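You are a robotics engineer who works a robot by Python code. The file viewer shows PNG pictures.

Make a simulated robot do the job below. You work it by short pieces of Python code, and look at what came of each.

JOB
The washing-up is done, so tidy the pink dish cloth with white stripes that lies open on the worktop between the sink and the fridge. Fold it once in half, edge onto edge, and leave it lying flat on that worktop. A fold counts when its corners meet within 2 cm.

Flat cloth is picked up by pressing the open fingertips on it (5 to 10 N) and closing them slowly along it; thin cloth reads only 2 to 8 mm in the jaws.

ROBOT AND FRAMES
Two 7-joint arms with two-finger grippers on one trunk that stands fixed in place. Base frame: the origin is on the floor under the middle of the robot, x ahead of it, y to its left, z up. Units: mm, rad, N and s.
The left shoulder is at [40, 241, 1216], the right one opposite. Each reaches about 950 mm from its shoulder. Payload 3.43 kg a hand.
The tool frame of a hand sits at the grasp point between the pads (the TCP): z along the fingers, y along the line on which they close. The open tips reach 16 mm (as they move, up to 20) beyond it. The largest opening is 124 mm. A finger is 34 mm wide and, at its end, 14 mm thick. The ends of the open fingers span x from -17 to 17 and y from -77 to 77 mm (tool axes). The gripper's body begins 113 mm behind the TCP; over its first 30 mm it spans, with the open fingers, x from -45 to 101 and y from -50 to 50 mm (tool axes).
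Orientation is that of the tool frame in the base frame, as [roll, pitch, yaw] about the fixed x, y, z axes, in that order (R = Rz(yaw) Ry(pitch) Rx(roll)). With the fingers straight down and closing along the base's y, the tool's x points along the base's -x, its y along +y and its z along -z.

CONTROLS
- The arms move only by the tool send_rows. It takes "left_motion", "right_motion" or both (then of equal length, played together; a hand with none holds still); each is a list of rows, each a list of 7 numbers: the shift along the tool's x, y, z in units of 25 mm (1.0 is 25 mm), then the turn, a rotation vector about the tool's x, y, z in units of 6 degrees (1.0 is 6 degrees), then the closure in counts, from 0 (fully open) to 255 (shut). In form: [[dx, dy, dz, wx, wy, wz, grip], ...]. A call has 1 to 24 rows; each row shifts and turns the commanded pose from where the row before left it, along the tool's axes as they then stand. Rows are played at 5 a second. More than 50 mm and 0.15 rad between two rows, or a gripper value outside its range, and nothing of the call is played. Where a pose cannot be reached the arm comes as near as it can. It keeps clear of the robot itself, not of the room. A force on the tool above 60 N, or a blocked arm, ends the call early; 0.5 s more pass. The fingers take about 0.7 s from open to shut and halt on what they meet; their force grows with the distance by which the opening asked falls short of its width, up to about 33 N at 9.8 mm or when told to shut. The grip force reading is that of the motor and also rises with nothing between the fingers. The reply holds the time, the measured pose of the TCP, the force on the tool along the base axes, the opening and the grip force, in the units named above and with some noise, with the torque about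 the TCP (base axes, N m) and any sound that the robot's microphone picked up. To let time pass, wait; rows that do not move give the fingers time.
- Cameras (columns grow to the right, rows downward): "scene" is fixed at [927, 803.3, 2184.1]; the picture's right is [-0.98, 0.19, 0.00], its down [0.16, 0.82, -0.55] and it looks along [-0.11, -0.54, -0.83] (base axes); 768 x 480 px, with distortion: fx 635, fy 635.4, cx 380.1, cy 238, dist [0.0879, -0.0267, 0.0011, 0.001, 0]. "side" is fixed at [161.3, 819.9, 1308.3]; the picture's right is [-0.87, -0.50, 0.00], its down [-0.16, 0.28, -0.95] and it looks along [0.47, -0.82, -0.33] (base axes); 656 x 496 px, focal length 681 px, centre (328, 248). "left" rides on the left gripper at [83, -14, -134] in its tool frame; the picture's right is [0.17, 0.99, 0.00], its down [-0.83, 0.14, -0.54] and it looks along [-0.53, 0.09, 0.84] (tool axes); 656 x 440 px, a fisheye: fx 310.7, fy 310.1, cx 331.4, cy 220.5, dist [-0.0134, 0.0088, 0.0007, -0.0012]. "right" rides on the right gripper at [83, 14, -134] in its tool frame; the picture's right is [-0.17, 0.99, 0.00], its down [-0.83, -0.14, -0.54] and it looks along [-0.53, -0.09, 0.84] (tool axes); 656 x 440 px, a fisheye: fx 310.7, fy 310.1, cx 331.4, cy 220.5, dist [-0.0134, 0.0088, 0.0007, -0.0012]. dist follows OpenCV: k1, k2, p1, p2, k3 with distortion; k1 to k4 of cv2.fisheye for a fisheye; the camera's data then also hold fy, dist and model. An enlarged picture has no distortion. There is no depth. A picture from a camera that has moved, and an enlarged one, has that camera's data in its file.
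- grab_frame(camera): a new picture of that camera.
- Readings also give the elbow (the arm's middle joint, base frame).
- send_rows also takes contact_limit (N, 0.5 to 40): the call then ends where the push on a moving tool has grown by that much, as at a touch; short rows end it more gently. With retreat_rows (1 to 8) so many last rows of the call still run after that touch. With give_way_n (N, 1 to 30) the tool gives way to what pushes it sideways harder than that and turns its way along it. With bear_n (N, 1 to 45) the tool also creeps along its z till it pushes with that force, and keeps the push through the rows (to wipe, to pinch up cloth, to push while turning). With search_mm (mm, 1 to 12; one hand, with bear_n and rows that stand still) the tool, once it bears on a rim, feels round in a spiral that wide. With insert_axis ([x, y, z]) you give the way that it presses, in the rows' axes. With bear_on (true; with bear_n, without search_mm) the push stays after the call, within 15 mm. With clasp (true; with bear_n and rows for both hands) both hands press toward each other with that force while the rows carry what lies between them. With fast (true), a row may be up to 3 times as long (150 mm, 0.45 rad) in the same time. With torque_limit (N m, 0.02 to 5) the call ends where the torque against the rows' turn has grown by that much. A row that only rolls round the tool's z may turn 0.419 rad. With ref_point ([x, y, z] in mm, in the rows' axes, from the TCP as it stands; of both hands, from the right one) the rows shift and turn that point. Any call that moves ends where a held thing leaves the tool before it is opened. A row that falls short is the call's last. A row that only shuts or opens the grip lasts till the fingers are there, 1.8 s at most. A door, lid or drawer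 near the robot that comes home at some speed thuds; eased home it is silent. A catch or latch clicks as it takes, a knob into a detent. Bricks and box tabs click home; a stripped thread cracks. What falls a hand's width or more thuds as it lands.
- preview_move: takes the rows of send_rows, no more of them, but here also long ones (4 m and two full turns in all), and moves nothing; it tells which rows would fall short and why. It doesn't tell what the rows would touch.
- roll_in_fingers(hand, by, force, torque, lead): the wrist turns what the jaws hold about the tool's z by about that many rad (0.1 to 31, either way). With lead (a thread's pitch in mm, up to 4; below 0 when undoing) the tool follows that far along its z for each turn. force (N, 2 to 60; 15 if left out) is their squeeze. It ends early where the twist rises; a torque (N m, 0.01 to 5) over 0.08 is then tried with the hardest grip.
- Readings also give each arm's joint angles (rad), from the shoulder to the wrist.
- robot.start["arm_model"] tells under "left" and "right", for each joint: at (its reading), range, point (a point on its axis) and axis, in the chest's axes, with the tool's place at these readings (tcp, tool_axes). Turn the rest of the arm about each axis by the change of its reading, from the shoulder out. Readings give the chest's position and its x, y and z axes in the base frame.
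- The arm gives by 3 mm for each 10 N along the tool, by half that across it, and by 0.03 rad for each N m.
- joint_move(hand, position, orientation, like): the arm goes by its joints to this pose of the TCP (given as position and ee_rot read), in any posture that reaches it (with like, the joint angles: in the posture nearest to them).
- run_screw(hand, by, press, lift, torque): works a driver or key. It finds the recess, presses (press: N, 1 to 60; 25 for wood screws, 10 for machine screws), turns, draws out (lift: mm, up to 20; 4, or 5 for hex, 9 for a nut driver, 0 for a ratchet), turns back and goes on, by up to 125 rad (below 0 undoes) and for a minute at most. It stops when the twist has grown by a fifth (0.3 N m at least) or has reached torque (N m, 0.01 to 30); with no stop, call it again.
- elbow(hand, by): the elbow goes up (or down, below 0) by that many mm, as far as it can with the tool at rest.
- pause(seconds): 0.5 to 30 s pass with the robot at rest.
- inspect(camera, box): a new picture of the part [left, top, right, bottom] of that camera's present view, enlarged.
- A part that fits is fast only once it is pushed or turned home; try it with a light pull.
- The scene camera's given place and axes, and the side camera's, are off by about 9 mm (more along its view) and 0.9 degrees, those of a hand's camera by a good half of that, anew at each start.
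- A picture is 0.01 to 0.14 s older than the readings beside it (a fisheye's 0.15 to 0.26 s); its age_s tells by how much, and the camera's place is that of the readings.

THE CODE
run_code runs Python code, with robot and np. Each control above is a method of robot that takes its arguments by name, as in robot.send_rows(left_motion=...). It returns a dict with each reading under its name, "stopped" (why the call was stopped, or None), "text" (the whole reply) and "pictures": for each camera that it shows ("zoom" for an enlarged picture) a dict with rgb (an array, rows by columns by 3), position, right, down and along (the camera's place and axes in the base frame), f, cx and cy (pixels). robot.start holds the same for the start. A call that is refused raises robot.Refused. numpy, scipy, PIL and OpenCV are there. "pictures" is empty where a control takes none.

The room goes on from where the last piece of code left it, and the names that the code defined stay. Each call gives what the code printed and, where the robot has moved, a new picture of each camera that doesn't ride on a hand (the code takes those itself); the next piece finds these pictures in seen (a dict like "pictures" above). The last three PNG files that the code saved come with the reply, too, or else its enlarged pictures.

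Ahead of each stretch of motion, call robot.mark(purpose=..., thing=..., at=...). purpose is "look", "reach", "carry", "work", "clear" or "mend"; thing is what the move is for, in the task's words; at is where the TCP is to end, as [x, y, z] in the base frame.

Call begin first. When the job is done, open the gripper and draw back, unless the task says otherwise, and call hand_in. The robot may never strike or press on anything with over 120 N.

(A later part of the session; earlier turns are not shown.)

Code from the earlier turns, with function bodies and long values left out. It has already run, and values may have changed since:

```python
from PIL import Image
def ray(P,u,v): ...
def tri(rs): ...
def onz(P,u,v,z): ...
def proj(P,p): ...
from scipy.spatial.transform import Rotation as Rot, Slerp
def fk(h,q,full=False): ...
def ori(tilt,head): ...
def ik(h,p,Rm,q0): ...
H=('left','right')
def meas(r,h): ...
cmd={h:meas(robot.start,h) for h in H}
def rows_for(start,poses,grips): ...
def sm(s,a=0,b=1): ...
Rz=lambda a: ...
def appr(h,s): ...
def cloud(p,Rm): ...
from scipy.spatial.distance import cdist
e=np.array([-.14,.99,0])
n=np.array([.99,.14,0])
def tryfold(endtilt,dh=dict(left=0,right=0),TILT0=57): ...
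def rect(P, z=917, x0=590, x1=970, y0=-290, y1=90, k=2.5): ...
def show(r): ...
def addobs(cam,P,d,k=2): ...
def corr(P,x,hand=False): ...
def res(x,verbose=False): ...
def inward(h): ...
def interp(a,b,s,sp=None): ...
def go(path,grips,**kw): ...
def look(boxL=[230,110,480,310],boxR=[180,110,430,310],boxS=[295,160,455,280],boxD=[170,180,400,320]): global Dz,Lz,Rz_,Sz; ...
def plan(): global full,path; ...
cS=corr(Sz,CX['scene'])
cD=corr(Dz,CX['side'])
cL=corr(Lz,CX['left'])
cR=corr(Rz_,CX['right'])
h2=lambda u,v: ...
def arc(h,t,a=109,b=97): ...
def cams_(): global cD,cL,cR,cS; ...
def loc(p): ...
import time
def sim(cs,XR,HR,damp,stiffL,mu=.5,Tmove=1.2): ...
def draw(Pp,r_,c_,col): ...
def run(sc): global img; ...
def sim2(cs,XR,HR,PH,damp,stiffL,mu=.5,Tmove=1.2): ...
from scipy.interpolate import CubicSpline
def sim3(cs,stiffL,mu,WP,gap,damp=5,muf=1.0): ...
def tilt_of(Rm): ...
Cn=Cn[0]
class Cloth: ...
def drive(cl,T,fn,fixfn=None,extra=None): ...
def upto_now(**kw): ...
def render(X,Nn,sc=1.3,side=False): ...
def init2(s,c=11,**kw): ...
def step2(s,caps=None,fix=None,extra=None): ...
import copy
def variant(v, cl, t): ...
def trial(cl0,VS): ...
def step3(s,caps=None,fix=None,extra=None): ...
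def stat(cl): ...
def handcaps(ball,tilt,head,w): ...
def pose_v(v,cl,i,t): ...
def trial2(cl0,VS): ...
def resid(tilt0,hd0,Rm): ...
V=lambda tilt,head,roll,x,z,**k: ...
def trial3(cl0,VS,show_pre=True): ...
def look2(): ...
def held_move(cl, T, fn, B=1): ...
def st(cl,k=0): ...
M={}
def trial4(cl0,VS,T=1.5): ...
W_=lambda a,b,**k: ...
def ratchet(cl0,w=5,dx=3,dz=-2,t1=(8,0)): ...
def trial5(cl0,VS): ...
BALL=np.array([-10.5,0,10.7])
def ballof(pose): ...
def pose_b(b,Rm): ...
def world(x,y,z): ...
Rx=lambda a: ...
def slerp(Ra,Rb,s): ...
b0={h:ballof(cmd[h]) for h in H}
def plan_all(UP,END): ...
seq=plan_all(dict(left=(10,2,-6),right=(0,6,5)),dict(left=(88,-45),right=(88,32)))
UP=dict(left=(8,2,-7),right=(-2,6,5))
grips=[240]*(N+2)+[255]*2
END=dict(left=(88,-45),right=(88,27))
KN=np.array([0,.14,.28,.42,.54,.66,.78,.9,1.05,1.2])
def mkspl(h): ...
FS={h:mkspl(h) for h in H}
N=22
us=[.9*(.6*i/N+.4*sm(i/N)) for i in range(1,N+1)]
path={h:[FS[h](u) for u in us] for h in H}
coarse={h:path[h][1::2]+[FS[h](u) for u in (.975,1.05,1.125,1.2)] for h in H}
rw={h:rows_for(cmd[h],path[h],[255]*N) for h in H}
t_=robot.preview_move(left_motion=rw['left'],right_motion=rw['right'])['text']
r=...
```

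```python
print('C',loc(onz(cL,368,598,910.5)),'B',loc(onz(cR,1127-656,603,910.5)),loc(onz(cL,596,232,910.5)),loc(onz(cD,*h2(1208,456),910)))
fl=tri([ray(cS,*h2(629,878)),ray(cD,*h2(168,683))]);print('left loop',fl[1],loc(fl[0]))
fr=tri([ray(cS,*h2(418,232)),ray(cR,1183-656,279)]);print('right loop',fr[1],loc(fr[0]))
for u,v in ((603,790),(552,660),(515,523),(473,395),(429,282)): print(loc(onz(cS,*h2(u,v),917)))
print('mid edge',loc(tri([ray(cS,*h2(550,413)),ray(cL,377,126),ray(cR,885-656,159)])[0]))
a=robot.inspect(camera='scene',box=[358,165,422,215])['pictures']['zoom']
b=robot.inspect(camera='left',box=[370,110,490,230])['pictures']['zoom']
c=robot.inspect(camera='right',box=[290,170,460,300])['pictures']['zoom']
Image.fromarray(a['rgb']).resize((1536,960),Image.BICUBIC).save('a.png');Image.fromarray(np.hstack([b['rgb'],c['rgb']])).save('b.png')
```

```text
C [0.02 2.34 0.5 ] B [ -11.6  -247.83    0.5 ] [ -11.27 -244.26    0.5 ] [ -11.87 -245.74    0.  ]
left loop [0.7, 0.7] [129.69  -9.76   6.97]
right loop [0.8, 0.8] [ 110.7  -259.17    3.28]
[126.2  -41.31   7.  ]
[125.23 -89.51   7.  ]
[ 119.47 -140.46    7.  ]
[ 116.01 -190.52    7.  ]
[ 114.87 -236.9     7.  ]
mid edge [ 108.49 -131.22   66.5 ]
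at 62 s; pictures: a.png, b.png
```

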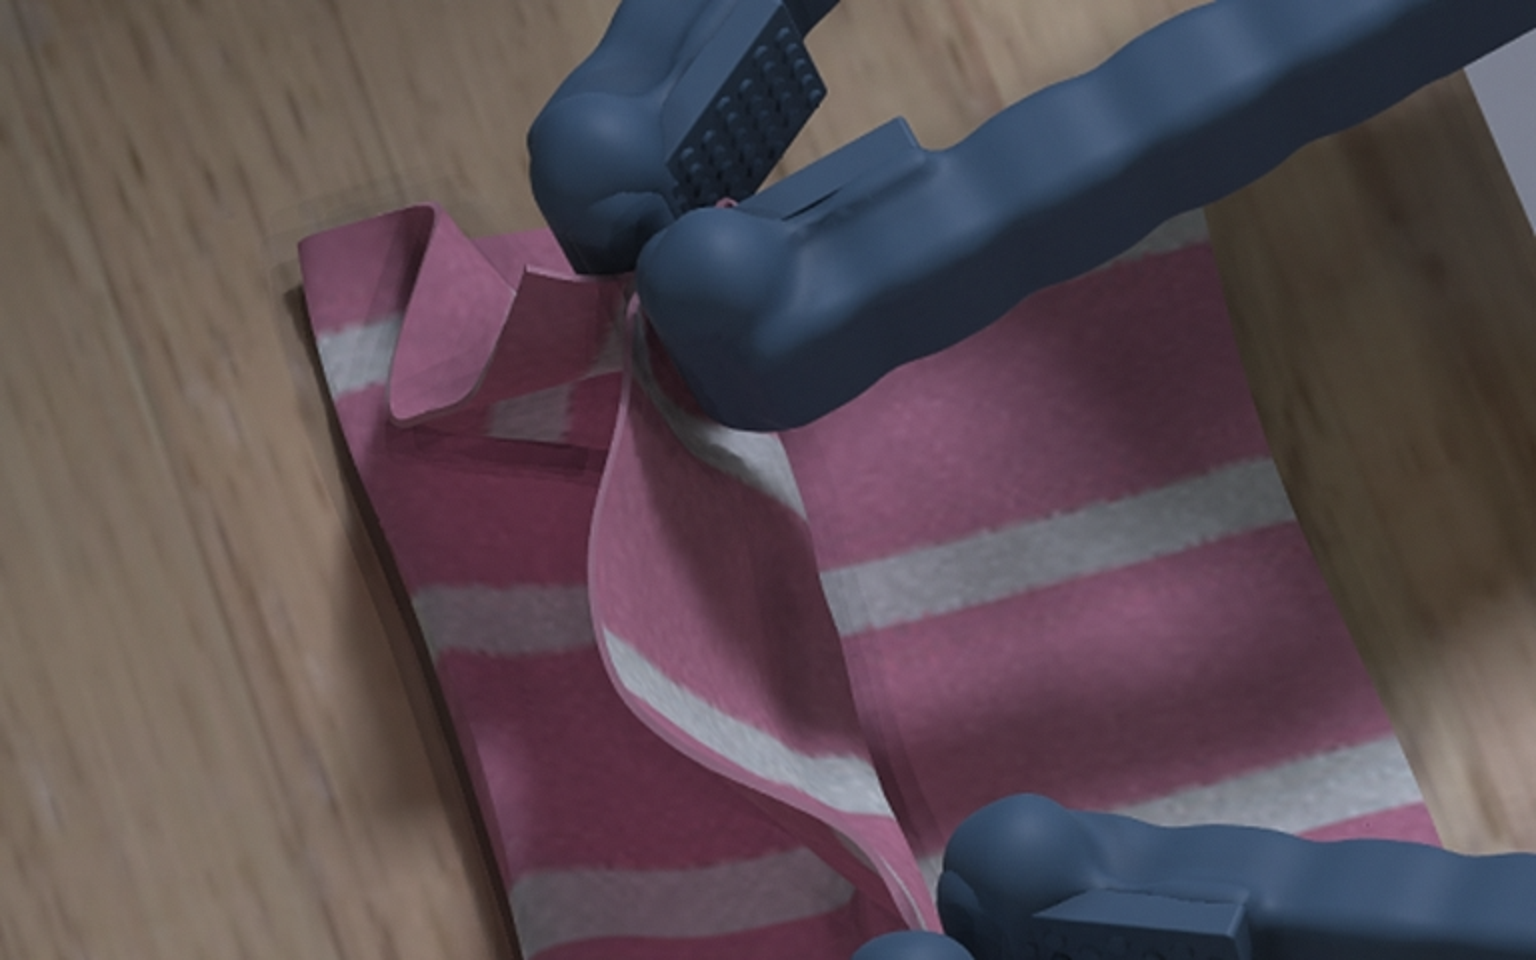

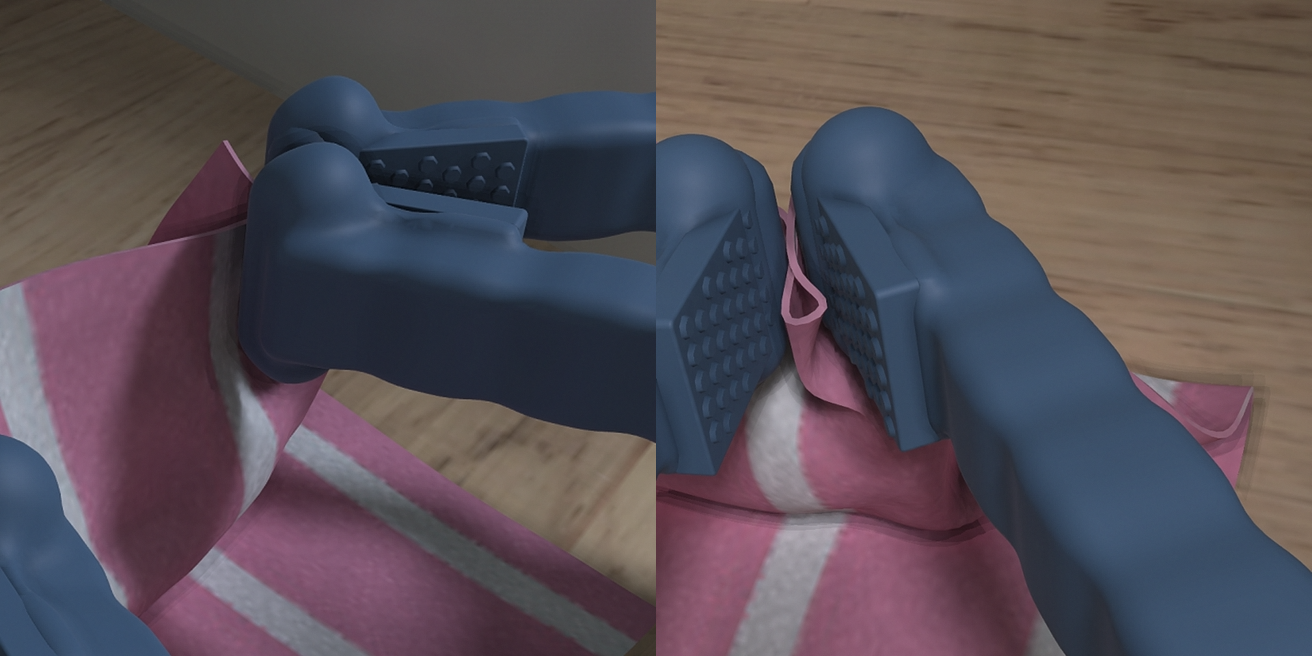

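```python
E1=onz(cS,*h2(872,40),909);E2=onz(cS,*h2(1262,945),909);print('edge',E1,E2,loc(E1),loc(E2))
def upright(cl0):
    cl=copy.copy(cl0);cl.X=cl0.X.copy();cl.V=0*cl.X
    pts=np.array([(0,0,0,0),(58,45,.12,.1),(76,74,.28,.3),(102,96,.44,.55),(123,99,.56,.78),(118,86,.66,.93),(101,73,.75,1),(82,62,.83,1)],float)
    sp=[]
    for i in(0,1): q=pts.copy();q[0,:2]=cl.ball[i][[0,2]];sp.append(CubicSpline(KN[:8],q))
    T0=(8,-2);cl.Rg=[ori(T0[i],cl.hd[i]) for i in(0,1)];hd1=(-53,19)
    def ps(i,t):
        x,z,f1,f2=sp[i](.9*(.6*t+.4*sm(t)));return np.array([x,cl.ball[i][1],z]),ori(T0[i]+(88-T0[i])*f1,cl.hd[i]+(hd1[i]-cl.hd[i])*min(f2,1))
    def cp(i,t):
        b,Rm=ps(i,t);return (b,slerp(ori((55,51)[i],cl.hd[i]),cl.Rg[i],sm(t,0,.15))@cl.Rg[i].T@Rm if t<.15 else Rm,0,3)
    drive(cl,3.,lambda t:[[cp(i,t) for i in(0,1)]],lambda t:(cl.ids,np.concatenate([(lambda b,Rm:b+cl.off[i]@(Rm@cl.Rg[i].T).T)(*ps(i,t)) for i in(0,1)])[:,None]))
    cl.ball=[ps(i,1)[0] for i in(0,1)];cl.R=[ps(i,1)[1] for i in(0,1)];return cl
def trial6(cl0,VS):
    cl=copy.copy(cl0);B=len(VS);cl.X=np.repeat(cl0.X,B,1);cl.V=0*cl.X;hd1=(-53,19)
    def ps(k,i,t):
        v=VS[k];s=sm(t);sg=(1,-1)[i];R1=ori(v['tilt'][i],hd1[i])@Rz(np.radians(sg*v['roll']))
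        return cl.ball[i]+(np.array([v['x'],cl.ball[i][1]+sg*v['out'],v['z']])-cl.ball[i])*s,slerp(cl.R[i],R1,s)
    drive(cl,1.2,lambda t:[[(*ps(k,i,t),0,3) for i in(0,1)] for k in range(B)],lambda t:(cl.ids,np.stack([np.concatenate([(lambda b,Rm:b+cl.off[i]@(Rm@cl.Rg[i].T).T)(*ps(k,i,t)) for i in(0,1)]) for k in range(B)],1)))
    pre_=[st(cl,k) for k in range(B)];P0=cl.X.copy()
    def rl(k,i,t):
        v=VS[k];b,Rm=ps(k,i,1);s=sm(t,v['t0'],1);w=3+(v['w']-3)*sm(t,0,.15)
        return (b+[(-45-b[0])*s,(1,-1)[i]*15*s,0],Rm,0,w)
    drive(cl,1.3,lambda t:[[rl(k,i,t) for i in(0,1)] for k in range(B)])
    ims=[]
    for k,v in enumerate(VS):
        Gd=cl.X[:,k].reshape(cl.N,cl.N,3);ims.append(np.vstack([render(P0[:,k],cl.N)[10:200],render(cl.X[:,k],cl.N)[10:]]))
        print(k,pre_[k],'->',(Gd[-1,0]-Gd[0,0])[:2].round(),(Gd[-1,-1]-Gd[0,-1])[:2].round())
    return ims
bs=dict(tilt=(88,88),roll=0,x=40,z=40,out=5,w=40,t0=.15)
VS=[bs,dict(bs,x=52),dict(bs,x=30),dict(bs,w=9,t0=.1),dict(bs,roll=30),dict(bs,roll=-30),dict(bs,z=28),dict(bs,out=14)]
t0=time.time();UM={k:upright(M[k]) for k in ((12.5,.1,.35),(12.5,.03,.35))}
for cl in UM.values(): print(st(cl))
ims=[trial6(cl,VS) for cl in UM.values()];print(time.time()-t0)
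Image.fromarray(np.vstack([np.hstack(a[j:j+4]) for a in ims for j in(0,4)])).save('sim.png')
```

```text
edge [ 630.61 -296.4   909.  ] [597.9   58.61 909.  ] [ -51.7  -290.34   -1.  ] [-34.38  65.69  -1.  ]
fold [130. 129. 129.] slid [3. 3. 4.] U [104.  79. 101.]
fold [130. 130. 129.] slid [2. 0. 4.] U [102.  77. 101.]
0 fold [120. 120. 119.] slid [3. 3. 4.] U [60. 42. 63.] -> [-2.  1.] [-4.  1.]
1 fold [127. 126. 124.] slid [3. 3. 4.] U [72. 53. 75.] -> [9. 1.] [7. 1.]
2 fold [115. 115. 113.] slid [3. 3. 4.] U [50. 32. 53.] -> [-12.   1.] [-14.   1.]
3 fold [120. 120. 119.] slid [3. 3. 4.] U [60. 42. 63.] -> [-2.  1.] [-5.  1.]
4 fold [120. 120. 120.] slid [3. 3. 4.] U [59. 40. 62.] -> [1. 1.] [-1.  1.]
5 fold [120. 119. 119.] slid [3. 3. 4.] U [59. 43. 62.] -> [-5. -0.] [-5.  1.]
6 fold [123. 124. 120.] slid [3. 3. 4.] U [59. 41. 62.] -> [6. 1.] [4. 1.]
7 fold [120. 120. 119.] slid [3. 3. 4.] U [62. 41. 60.] -> [-4. -1.] [-4. -0.]
0 fold [120. 120. 120.] slid [2. 0. 4.] U [60. 42. 63.] -> [-2. -1.] [-1. -0.]
1 fold [127. 129. 126.] slid [2. 0. 4.] U [73. 53. 75.] -> [ 9. -1.] [10. -0.]
2 fold [116. 118. 114.] slid [2. 0. 4.] U [50. 32. 53.] -> [-12.  -1.] [-11.  -0.]
3 fold [120. 120. 120.] slid [2. 0. 4.] U [60. 42. 63.] -> [-1. -0.] [-1.  0.]
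4 fold [120. 122. 120.] slid [2. 0. 4.] U [58. 42. 62.] -> [3. 1.] [0. 1.]
5 fold [119. 120. 120.] slid [2. 0. 4.] U [59. 42. 63.] -> [-6. -2.] [-2. -1.]
6 fold [124. 127. 122.] slid [2. 0. 4.] U [59. 41. 62.] -> [7. 0.] [7. 1.]
7 fold [120. 120. 120.] slid [2. 0. 4.] U [61. 42. 59.] -> [-1. -0.] [-2.  0.]
124.12950682640076
at 62 s; pictures: sim.png
```

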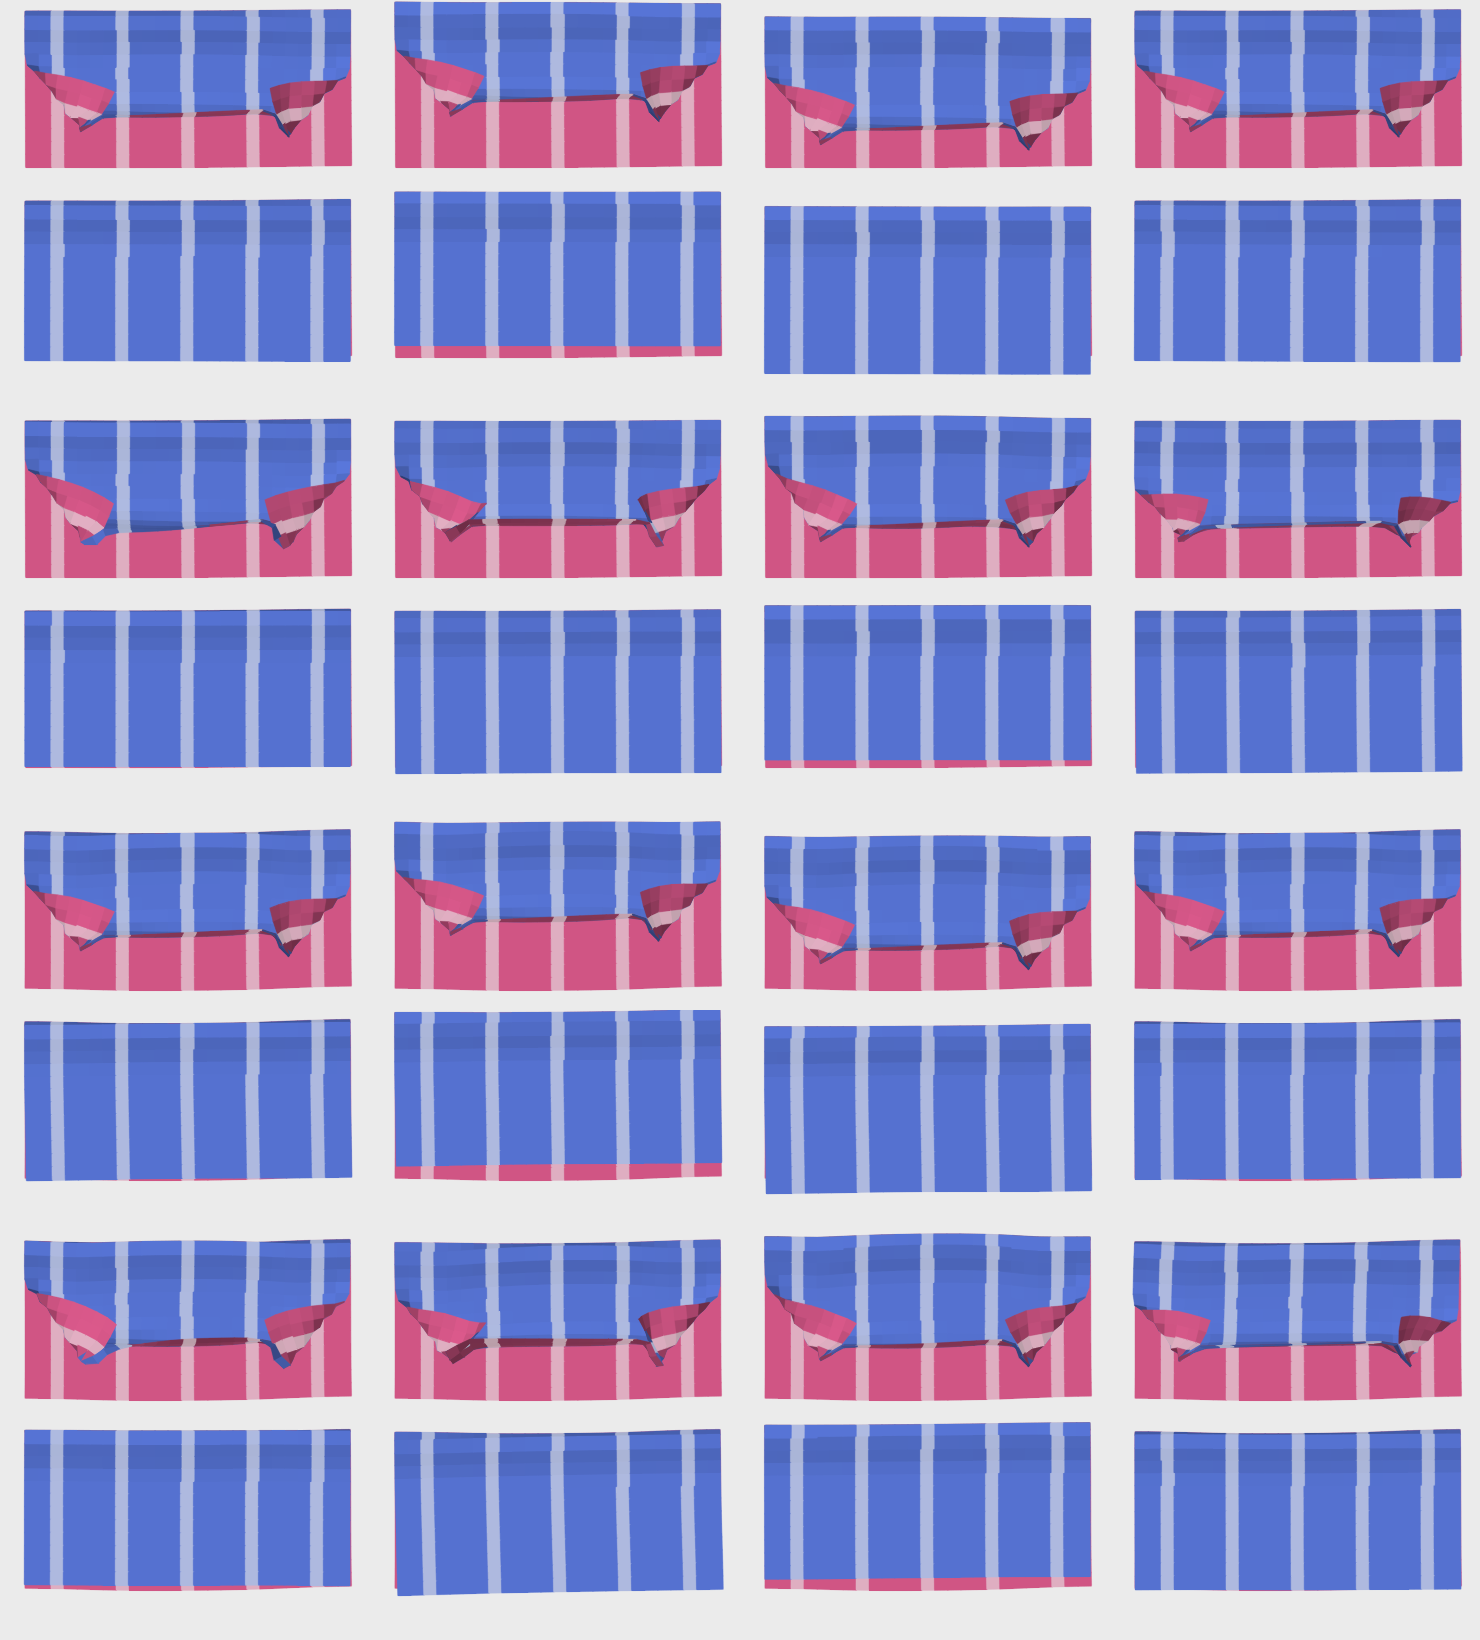

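```python
TG=dict(left=(45,5,39),right=(47,-5,39));N=9;path={}
for h in H:
    s0=loc(ballof(cmd[h]));s1=np.array([TG[h][0],s0[1]+TG[h][1],TG[h][2]]);R1=ori(*END[h])
    path[h]=[pose_b(world(*(s0+(s1-s0)*s)),slerp(cmd[h][1],R1,s)) for s in [.5*i/N+.5*sm(i/N) for i in range(1,N+1)]]
rw={h:rows_for(cmd[h],path[h],[255]*N) for h in H}
t_=robot.preview_move(left_motion=rw['left'],right_motion=rw['right'])['text'];print(t_)
def look3(): look(boxL=[170,110,500,420],boxR=[160,110,490,420],boxS=[340,150,475,265],boxD=[235,190,400,315]);cams_()
if 'every row is in reach' in t_:
    robot.mark(purpose='work',thing='pink dish cloth with white stripes',at=[float(v) for v in path['right'][-1][0]])
    r=go(path,[255]*N,contact_limit=6);look3()
    for h in H: print(h,loc(ballof(meas(r,h))))
```

```text
every row is in reach
t 68.0 stopped None
left [687.9 -46.4 958.9] err [ 1.37 -0.87 -0.97] [ 0.04 -0.13  0.11] F [-0.6, -2.6, -0.1] T [-0.02, 0.04, -0.03] w 1.9 18.9 q [0.695, 0.401, -0.965, 1.534, -2.819, 0.159, 0.368]
right [ 703.5 -189.6  959.2] err [-2.1   1.92 -0.67] [ 0.12 -0.01 -0.21] F [-0.6, 1.2, 0.0] T [-0.02, 0.01, 0.06] w 2.4 22.0 q [0.429, 0.663, -0.6, 1.679, -2.878, 0.182, 0.421]
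left [ 46.26 -59.1   38.05]
right [  45.19 -191.47   38.34]
at 69 s; pictures: scene, side, a.png, b.png, c.png
```

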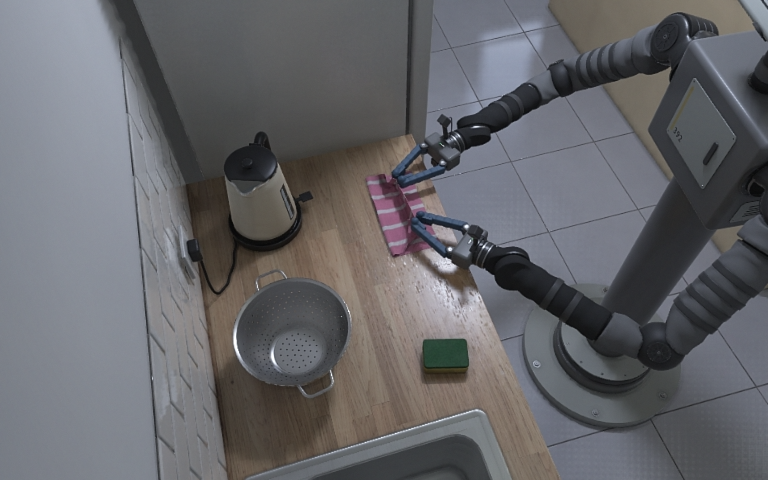

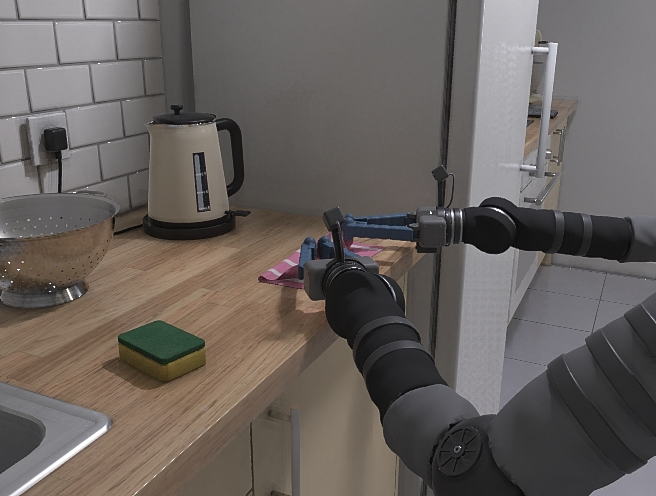

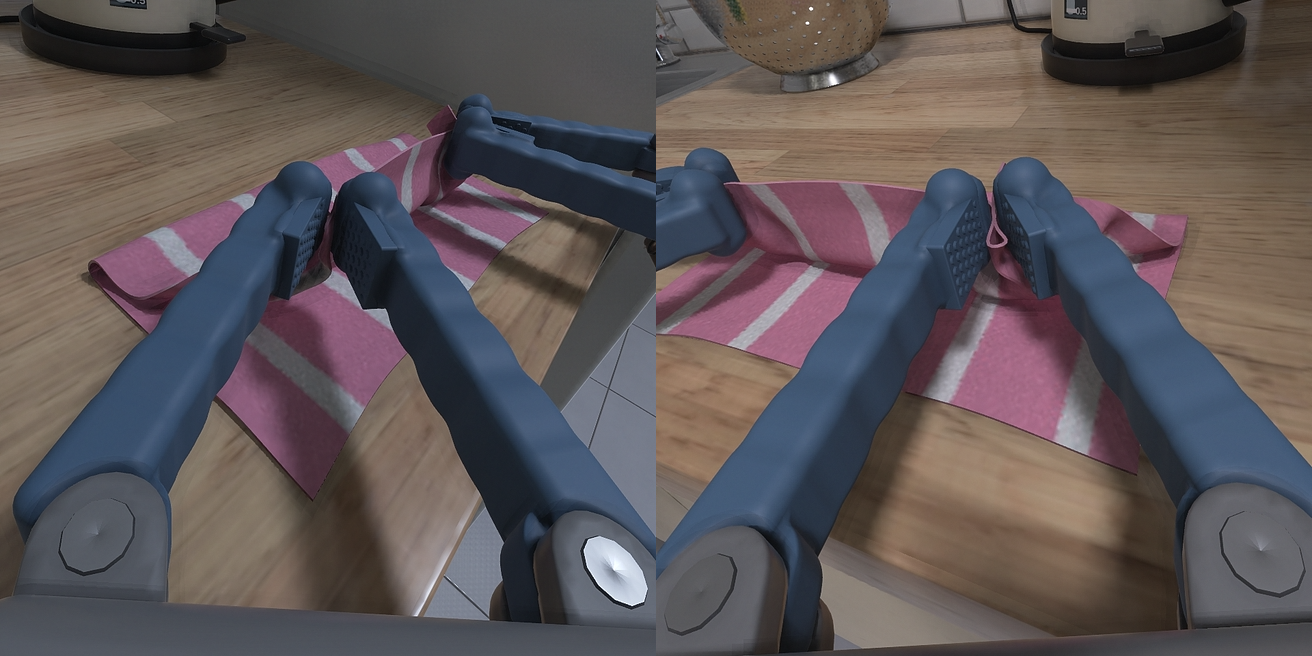

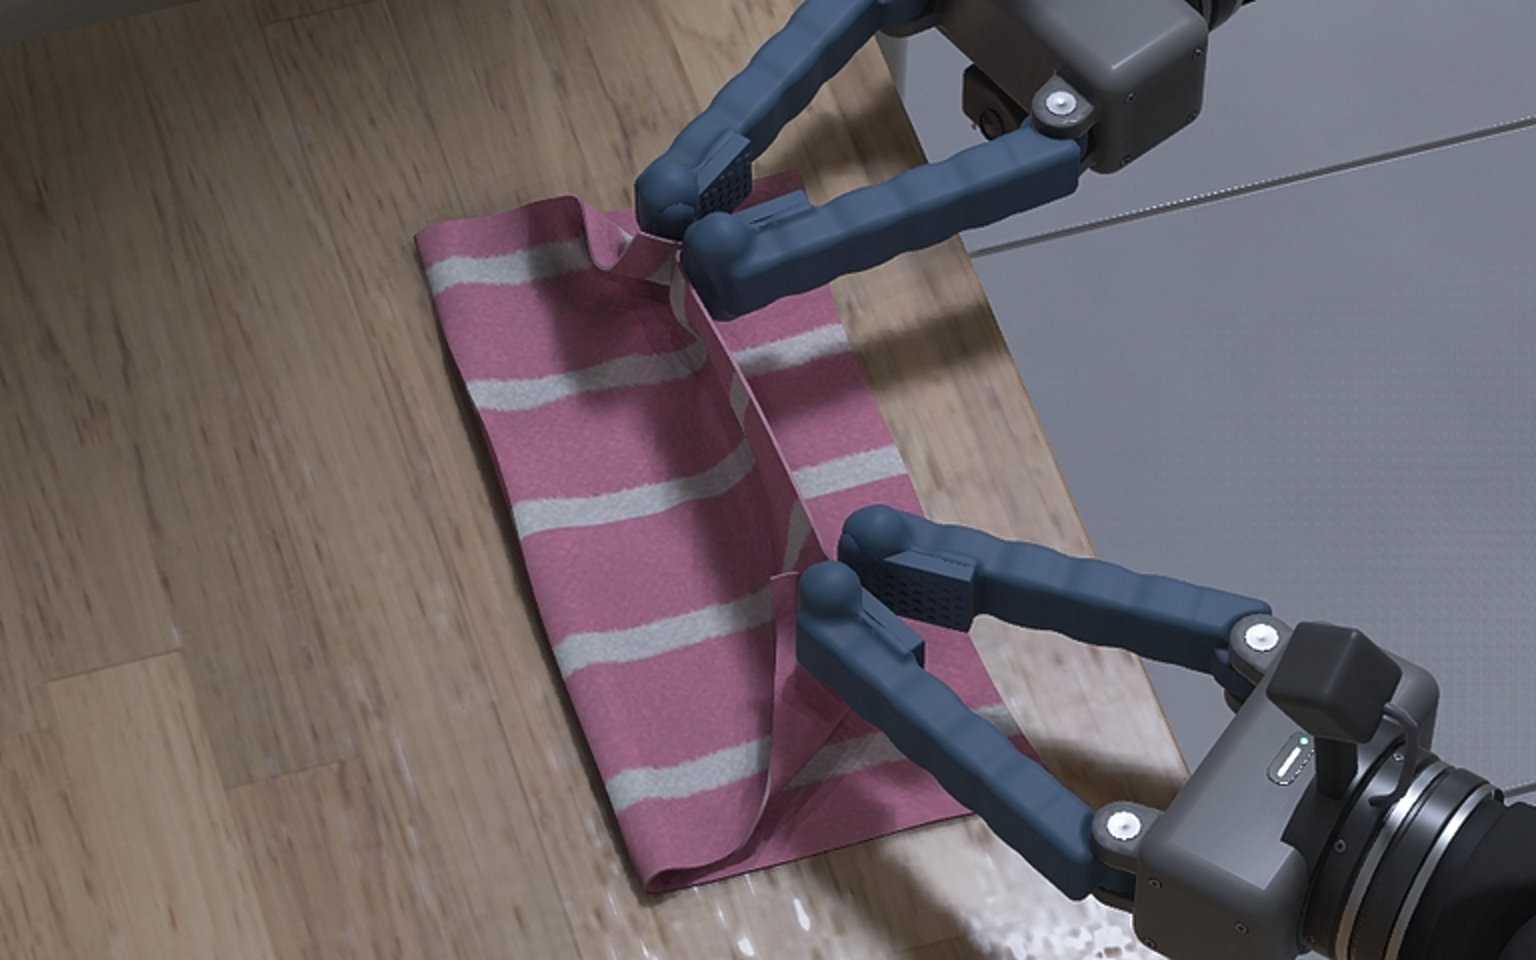

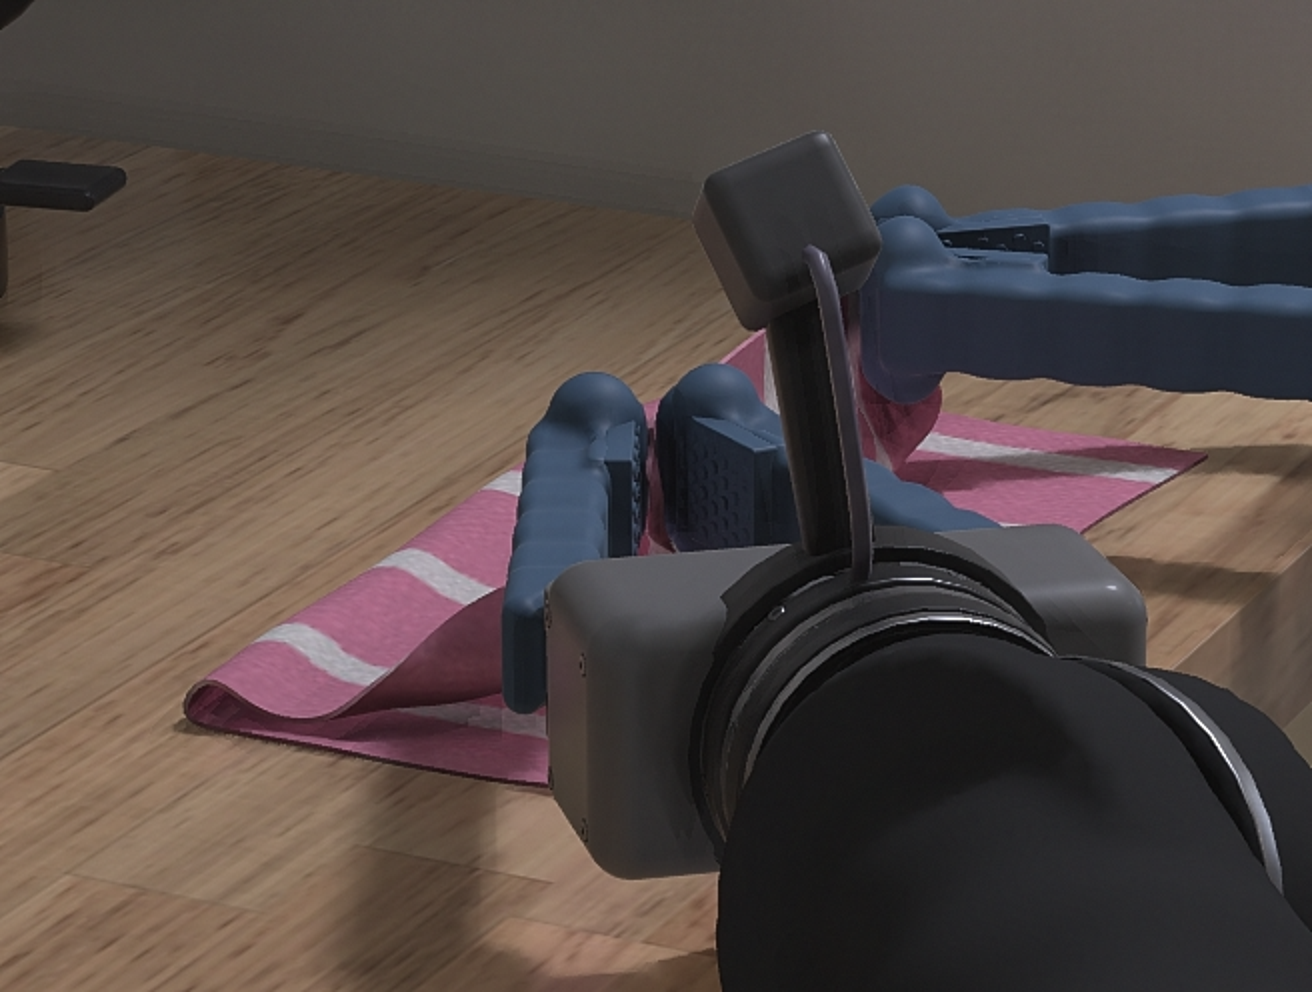

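```python
print('C',loc(onz(cL,313,500,910.5)),'B',loc(onz(cR,1137-656,475,910.5)),loc(onz(cS,*h2(802,171),910)))
fl=tri([ray(cS,*h2(643,884)),ray(cD,*h2(184,708)),ray(cL,89,268)]);print('left loop',fl[1],loc(fl[0]))
fr=tri([ray(cS,*h2(414,238)),ray(cR,1188-656,218)]);print('right loop',fr[1],loc(fr[0]))
for u,v in ((613,797),(560,662),(517,520),(472,395),(430,278)): print(loc(onz(cS,*h2(u,v),917)))
print('mid edge',loc(tri([ray(cS,*h2(738,372)),ray(cL,416,147),ray(cR,848-656,183)])[0]))
print('corner A',loc(tri([ray(cS,*h2(637,231)),ray(cL,448,105)])[0]))
```

```text
C [-1.71  1.85  0.5 ] B [ -11.06 -247.55    0.5 ] [ -11.18 -245.75    0.  ]
left loop [1.2, 0.9, 1.2] [125.44  -8.81   1.99]
right loop [0.2, 0.2] [ 112.73 -259.36    2.02]
[124.28 -38.06   7.  ]
[123.26 -88.05   7.  ]
[ 118.55 -141.32    7.  ]
[ 116.3  -190.62    7.  ]
[ 114.09 -238.3     7.  ]
mid edge [  49.84 -133.86   55.24]
corner A [  61.21 -195.28   57.71]
at 69 s; pictures: none, as the robot has not moved
```

```python
D_=dict(left=np.array([-8,-1,-1.]),right=np.array([-8,1,-1.]));N=3
p1={h:[(cmd[h][0]+(n*D_[h][0]+e*D_[h][1]+[0,0,D_[h][2]])*s,cmd[h][1]) for s in (.35,.75,1)] for h in H}
N=14;p2={}
for h in H:
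    sg=1 if h=='left' else -1;p_,R_=p1[h][-1];b_=ballof((p_,R_));p2[h]=[(p_,R_)]
    for i in range(1,N+1):
        s=.25*i/N+.75*sm(i/N)
        p2[h].append(pose_b(b_-n*135*s+e*sg*(30 if h=='left' else 15)*s+[0,0,65*sm(s,.3,1)],ori(88-20*sm(s,.35,1),END[h][1]+(0 if h=='left' else 5*s))))
g2=[212]+[212-(212-130)*sm(i/N,.25,.9) for i in range(1,N+1)]
allp={h:p1[h]+p2[h] for h in H};rw={h:rows_for(cmd[h],allp[h],[255]*3+g2) for h in H}
t_=robot.preview_move(left_motion=rw['left'],right_motion=rw['right'])['text'];print(t_,[p2[h][-1][0] for h in H])
if 'every row is in reach' in t_:
    robot.mark(purpose='work',thing='pink dish cloth with white stripes',at=[float(v) for v in p1['right'][-1][0]])
    r=go(p1,[255]*3)
    robot.mark(purpose='clear',thing='pink dish cloth with white stripes',at=[float(v) for v in p2['right'][-1][0]])
    r=go(p2,g2);look(boxL=[170,40,500,320],boxR=[160,40,490,320],boxS=[340,150,475,265],boxD=[235,190,400,315]);cams_()
```

```text
left hand would fall short: row 14, 15, 17 (row 14: joint 5 at its end (1 is at the shoulder); short by 17.0 mm and 0.07 rad; another posture of the arm reaches the last pose) [array([ 543.97,  -39.91, 1026.74]), array([ 570.11, -223.89, 1026.74])]
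at 72 s; pictures: scene, side
```

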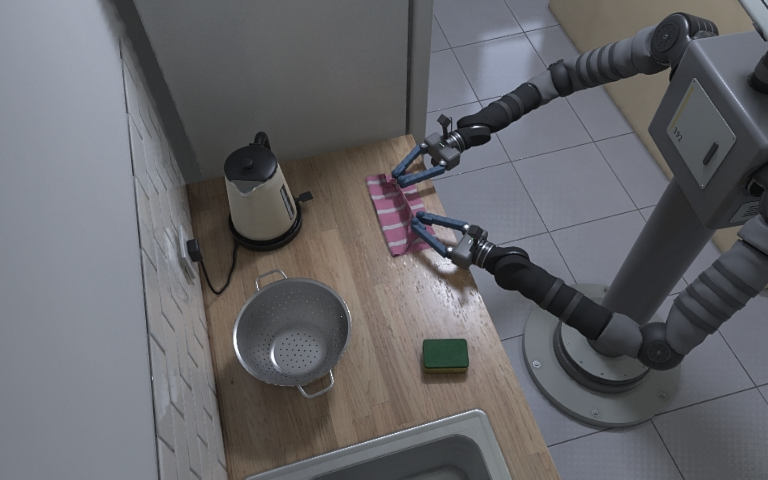

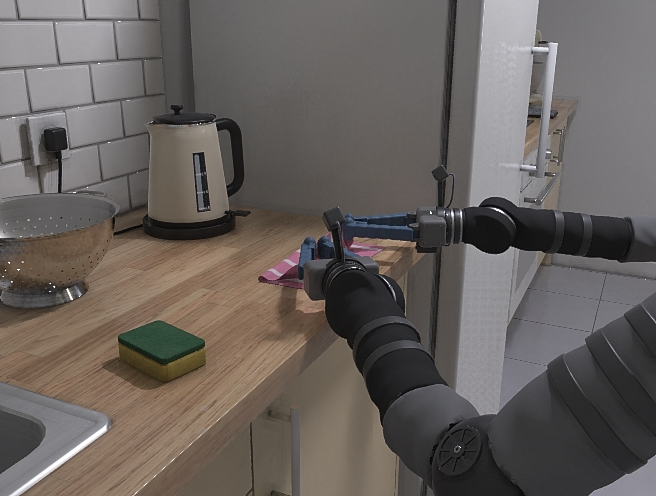

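```python
for dh,dt_ in ((-12,10),(-18,10),(-12,0),(-20,0)):
    p2={}
    for h in H:
        sg=1 if h=='left' else -1;p_,R_=p1[h][-1];b_=ballof((p_,R_));p2[h]=[(p_,R_)]
        for i in range(1,N+1):
            s=.25*i/N+.75*sm(i/N)
            p2[h].append(pose_b(b_-n*135*s+e*sg*(35 if h=='left' else 18)*s+[0,0,65*sm(s,.3,1)],ori(88-(dt_ if h=='left' else 18)*sm(s,.35,1),END[h][1]+(dh*s if h=='left' else 5*s))))
    g2=[212]+[212*(1-sm(i/N,.4,1)) for i in range(1,N+1)]
    allp={h:p1[h]+p2[h] for h in H};rw={h:rows_for(cmd[h],allp[h],[255]*3+g2) for h in H}
    t_=robot.preview_move(left_motion=rw['left'],right_motion=rw['right'])['text'];print(dh,dt_,t_)
    if 'every row is in reach' in t_: break
if 'every row is in reach' in t_:
    robot.mark(purpose='work',thing='pink dish cloth with white stripes',at=[float(v) for v in p1['right'][-1][0]])
    r=go(p1,[255]*3)
    robot.mark(purpose='clear',thing='pink dish cloth with white stripes',at=[float(v) for v in p2['right'][-1][0]])
    r=go(p2,g2);look(boxL=[120,60,500,380],boxR=[160,60,540,380],boxS=[340,150,475,265],boxD=[235,190,400,315]);cams_()
```

```text
-12 10 every row is in reach
t 76.2 stopped None
left [679.8 -47.6 958.3] err [ 1.05  0.04 -0.57] [ 0.12  0.03 -0.  ] F [0.4, -1.9, -0.1] T [0.03, 0.0, 0.0] w 1.9 19.2 q [0.644, 0.382, -0.906, 1.56, -2.684, 0.192, 0.168]
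right [ 697.5 -189.8  958.5] err [-0.04  1.85 -0.37] [ 0.1   0.1  -0.44] F [0.3, 1.0, 0.8] T [-0.02, 0.0, -0.01] w 2.0 20.7 q [0.387, 0.648, -0.55, 1.709, -2.782, 0.206, 0.284]
t 80.4 stopped None
left [ 544.2  -31.9 1026.3] err [1.21 0.35 0.8 ] [-0.21 -0.06 -0.04] F [0.2, 0.0, 0.2] T [0.01, 0.03, -0.02] w 124.1 0.0 q [0.634, 0.625, -0.86, 2.091, -2.52, 0.66, -0.026]
right [ 568.5 -225.7 1025.1] err [-1.63  1.41 -1.43] [ 0.27 -0.05 -0.38] F [0.0, -0.3, 0.1] T [0.0, -0.01, 0.01] w 123.7 0.1 q [0.237, 0.993, -0.307, 2.227, -2.529, 0.794, 0.079]
at 80 s; pictures: scene, side, a.png, b.png, c.png
```

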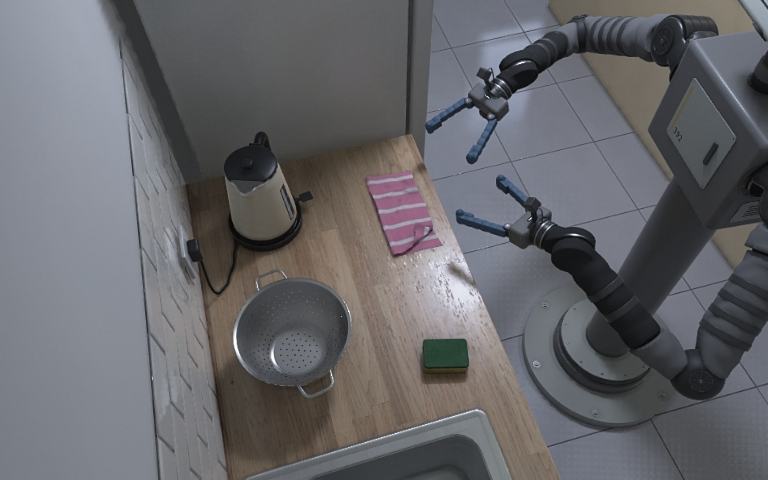

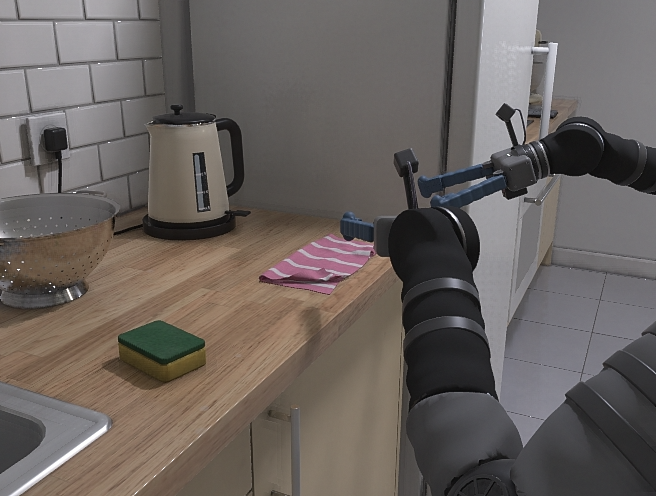

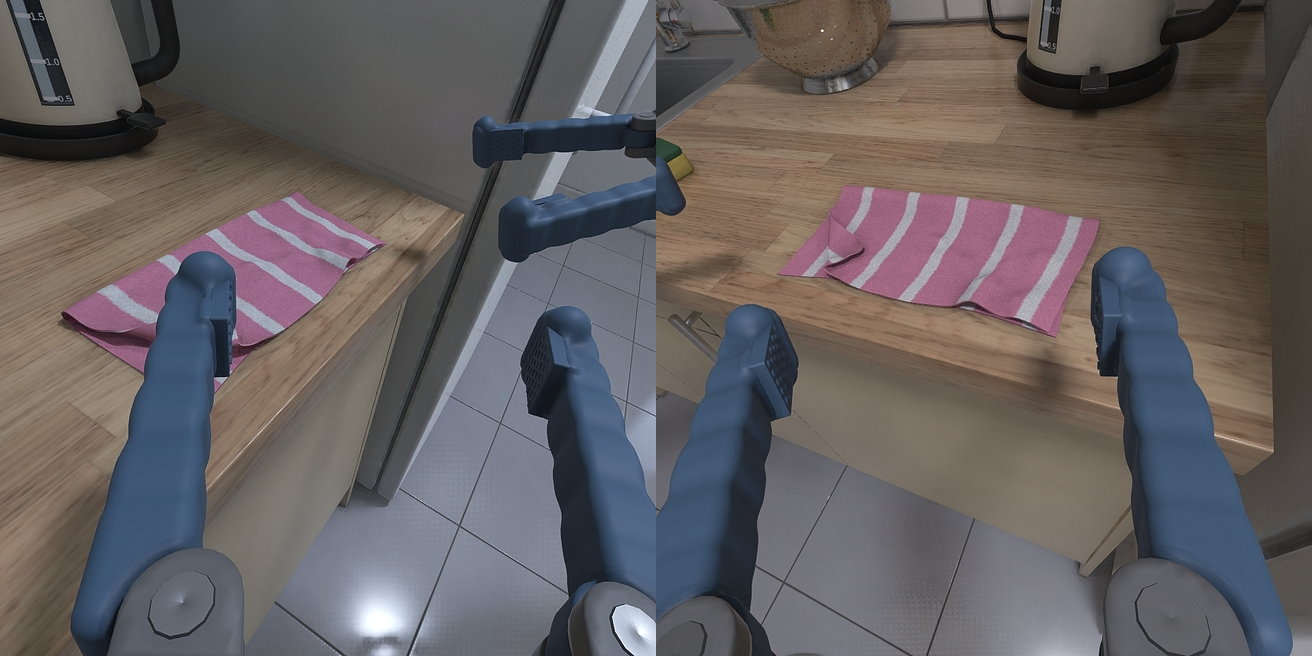

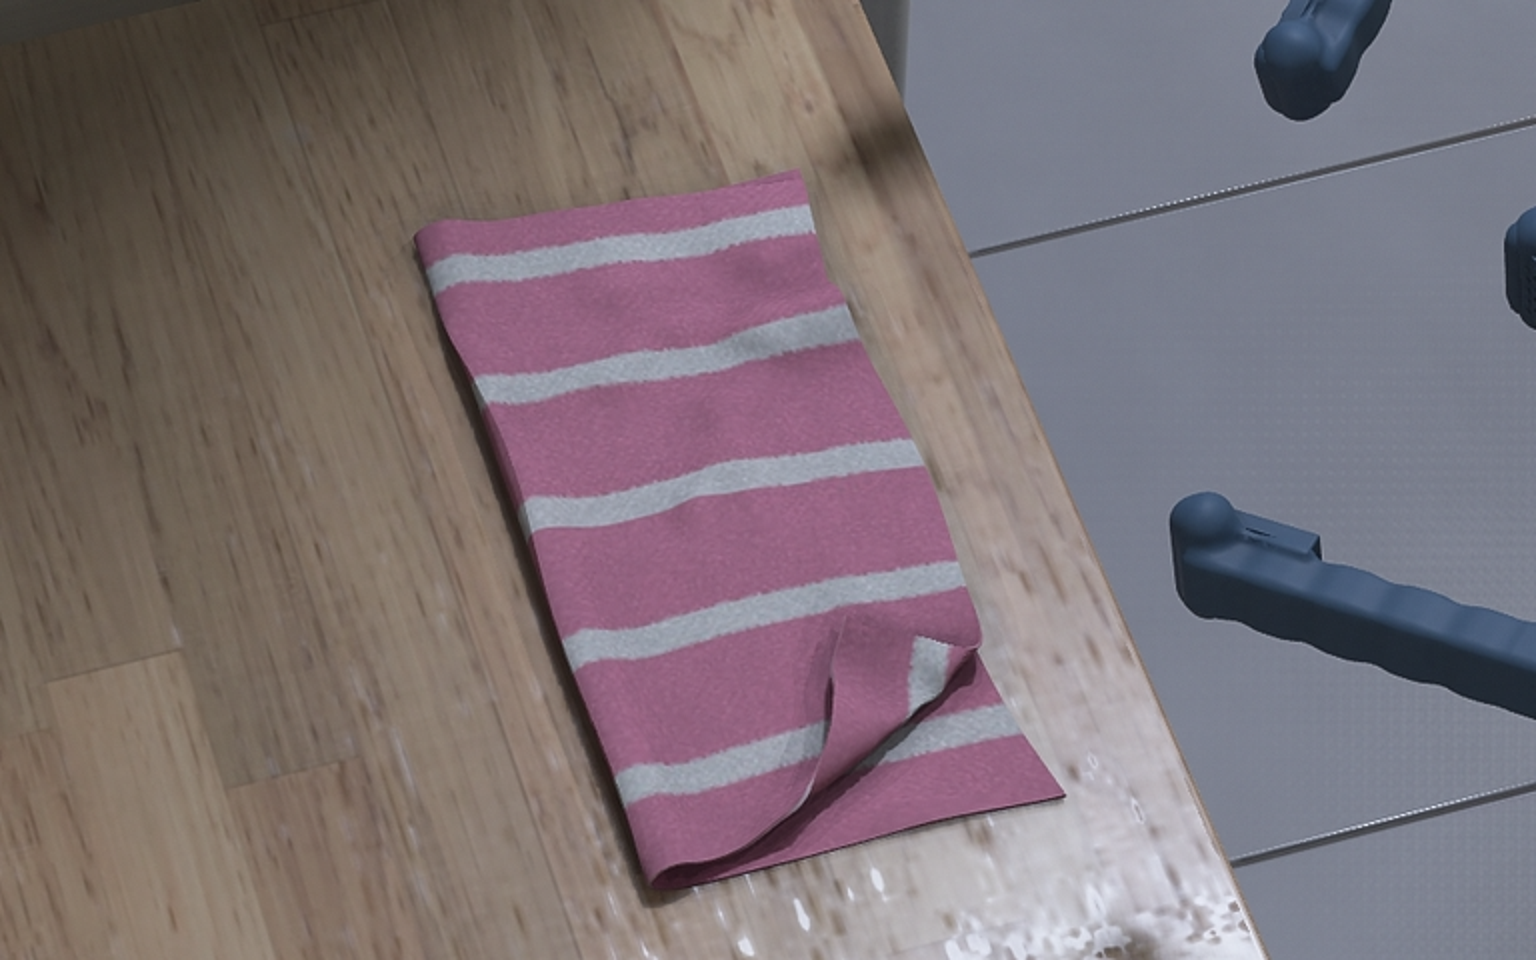

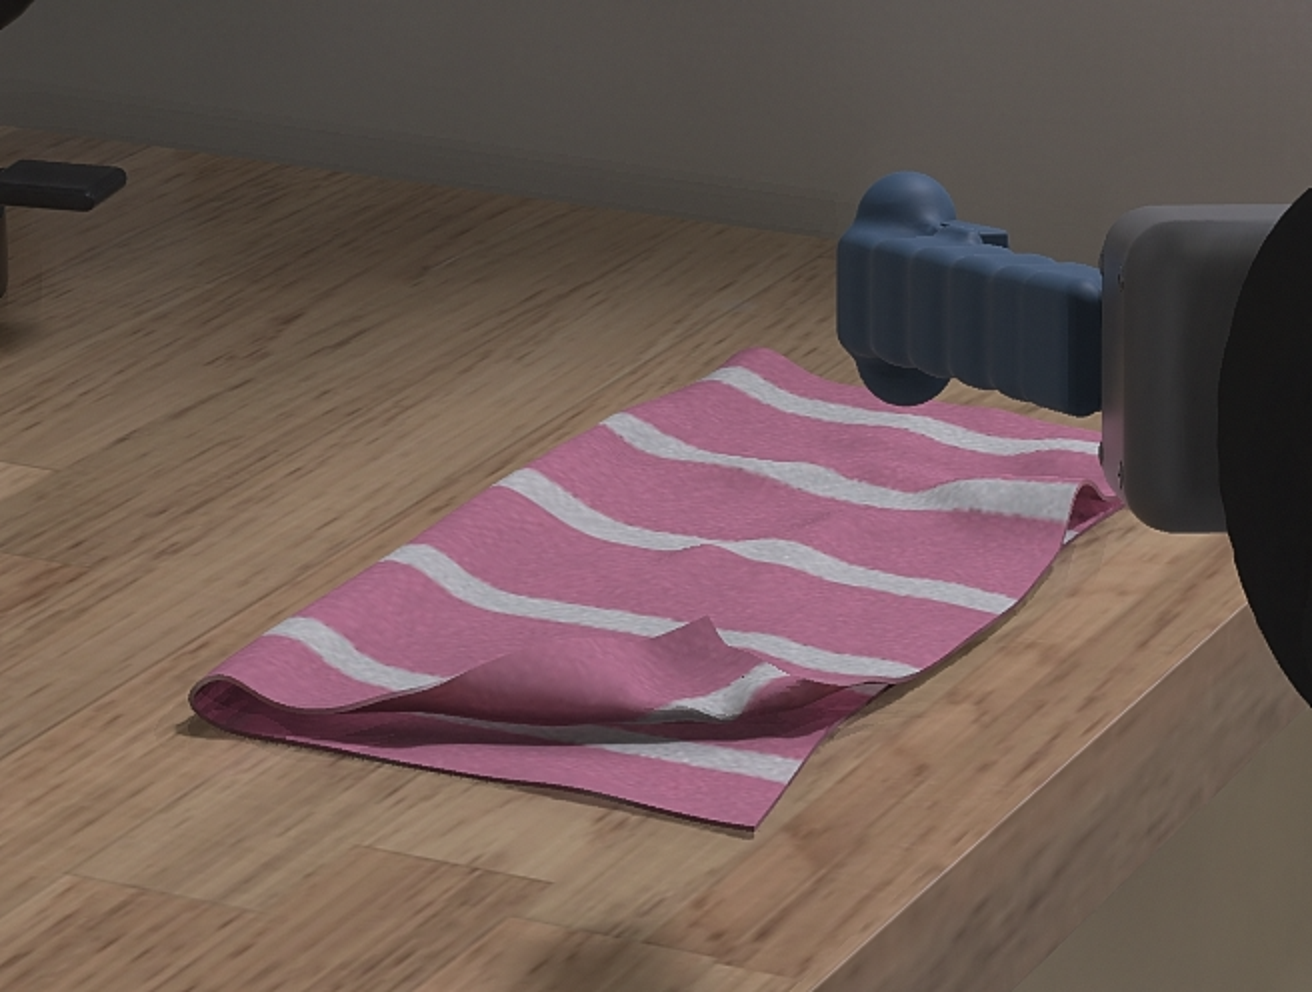

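```python
Sa=robot.inspect(camera='scene',box=[380,212,452,262])['pictures']['zoom']
Da=robot.inspect(camera='side',box=[255,240,350,310])['pictures']['zoom']
Ra=robot.inspect(camera='right',box=[235,150,325,240])['pictures']['zoom']
La=robot.inspect(camera='left',box=[190,190,300,290])['pictures']['zoom']
Image.fromarray(Sa['rgb']).resize((1536,960),Image.BICUBIC).save('a.png')
Image.fromarray(Da['rgb']).resize((1312,992),Image.BICUBIC).save('b.png')
Image.fromarray(np.hstack([La['rgb'],Ra['rgb']])).save('c.png')
```

```text
at 80 s; pictures: a.png, b.png, c.png
```

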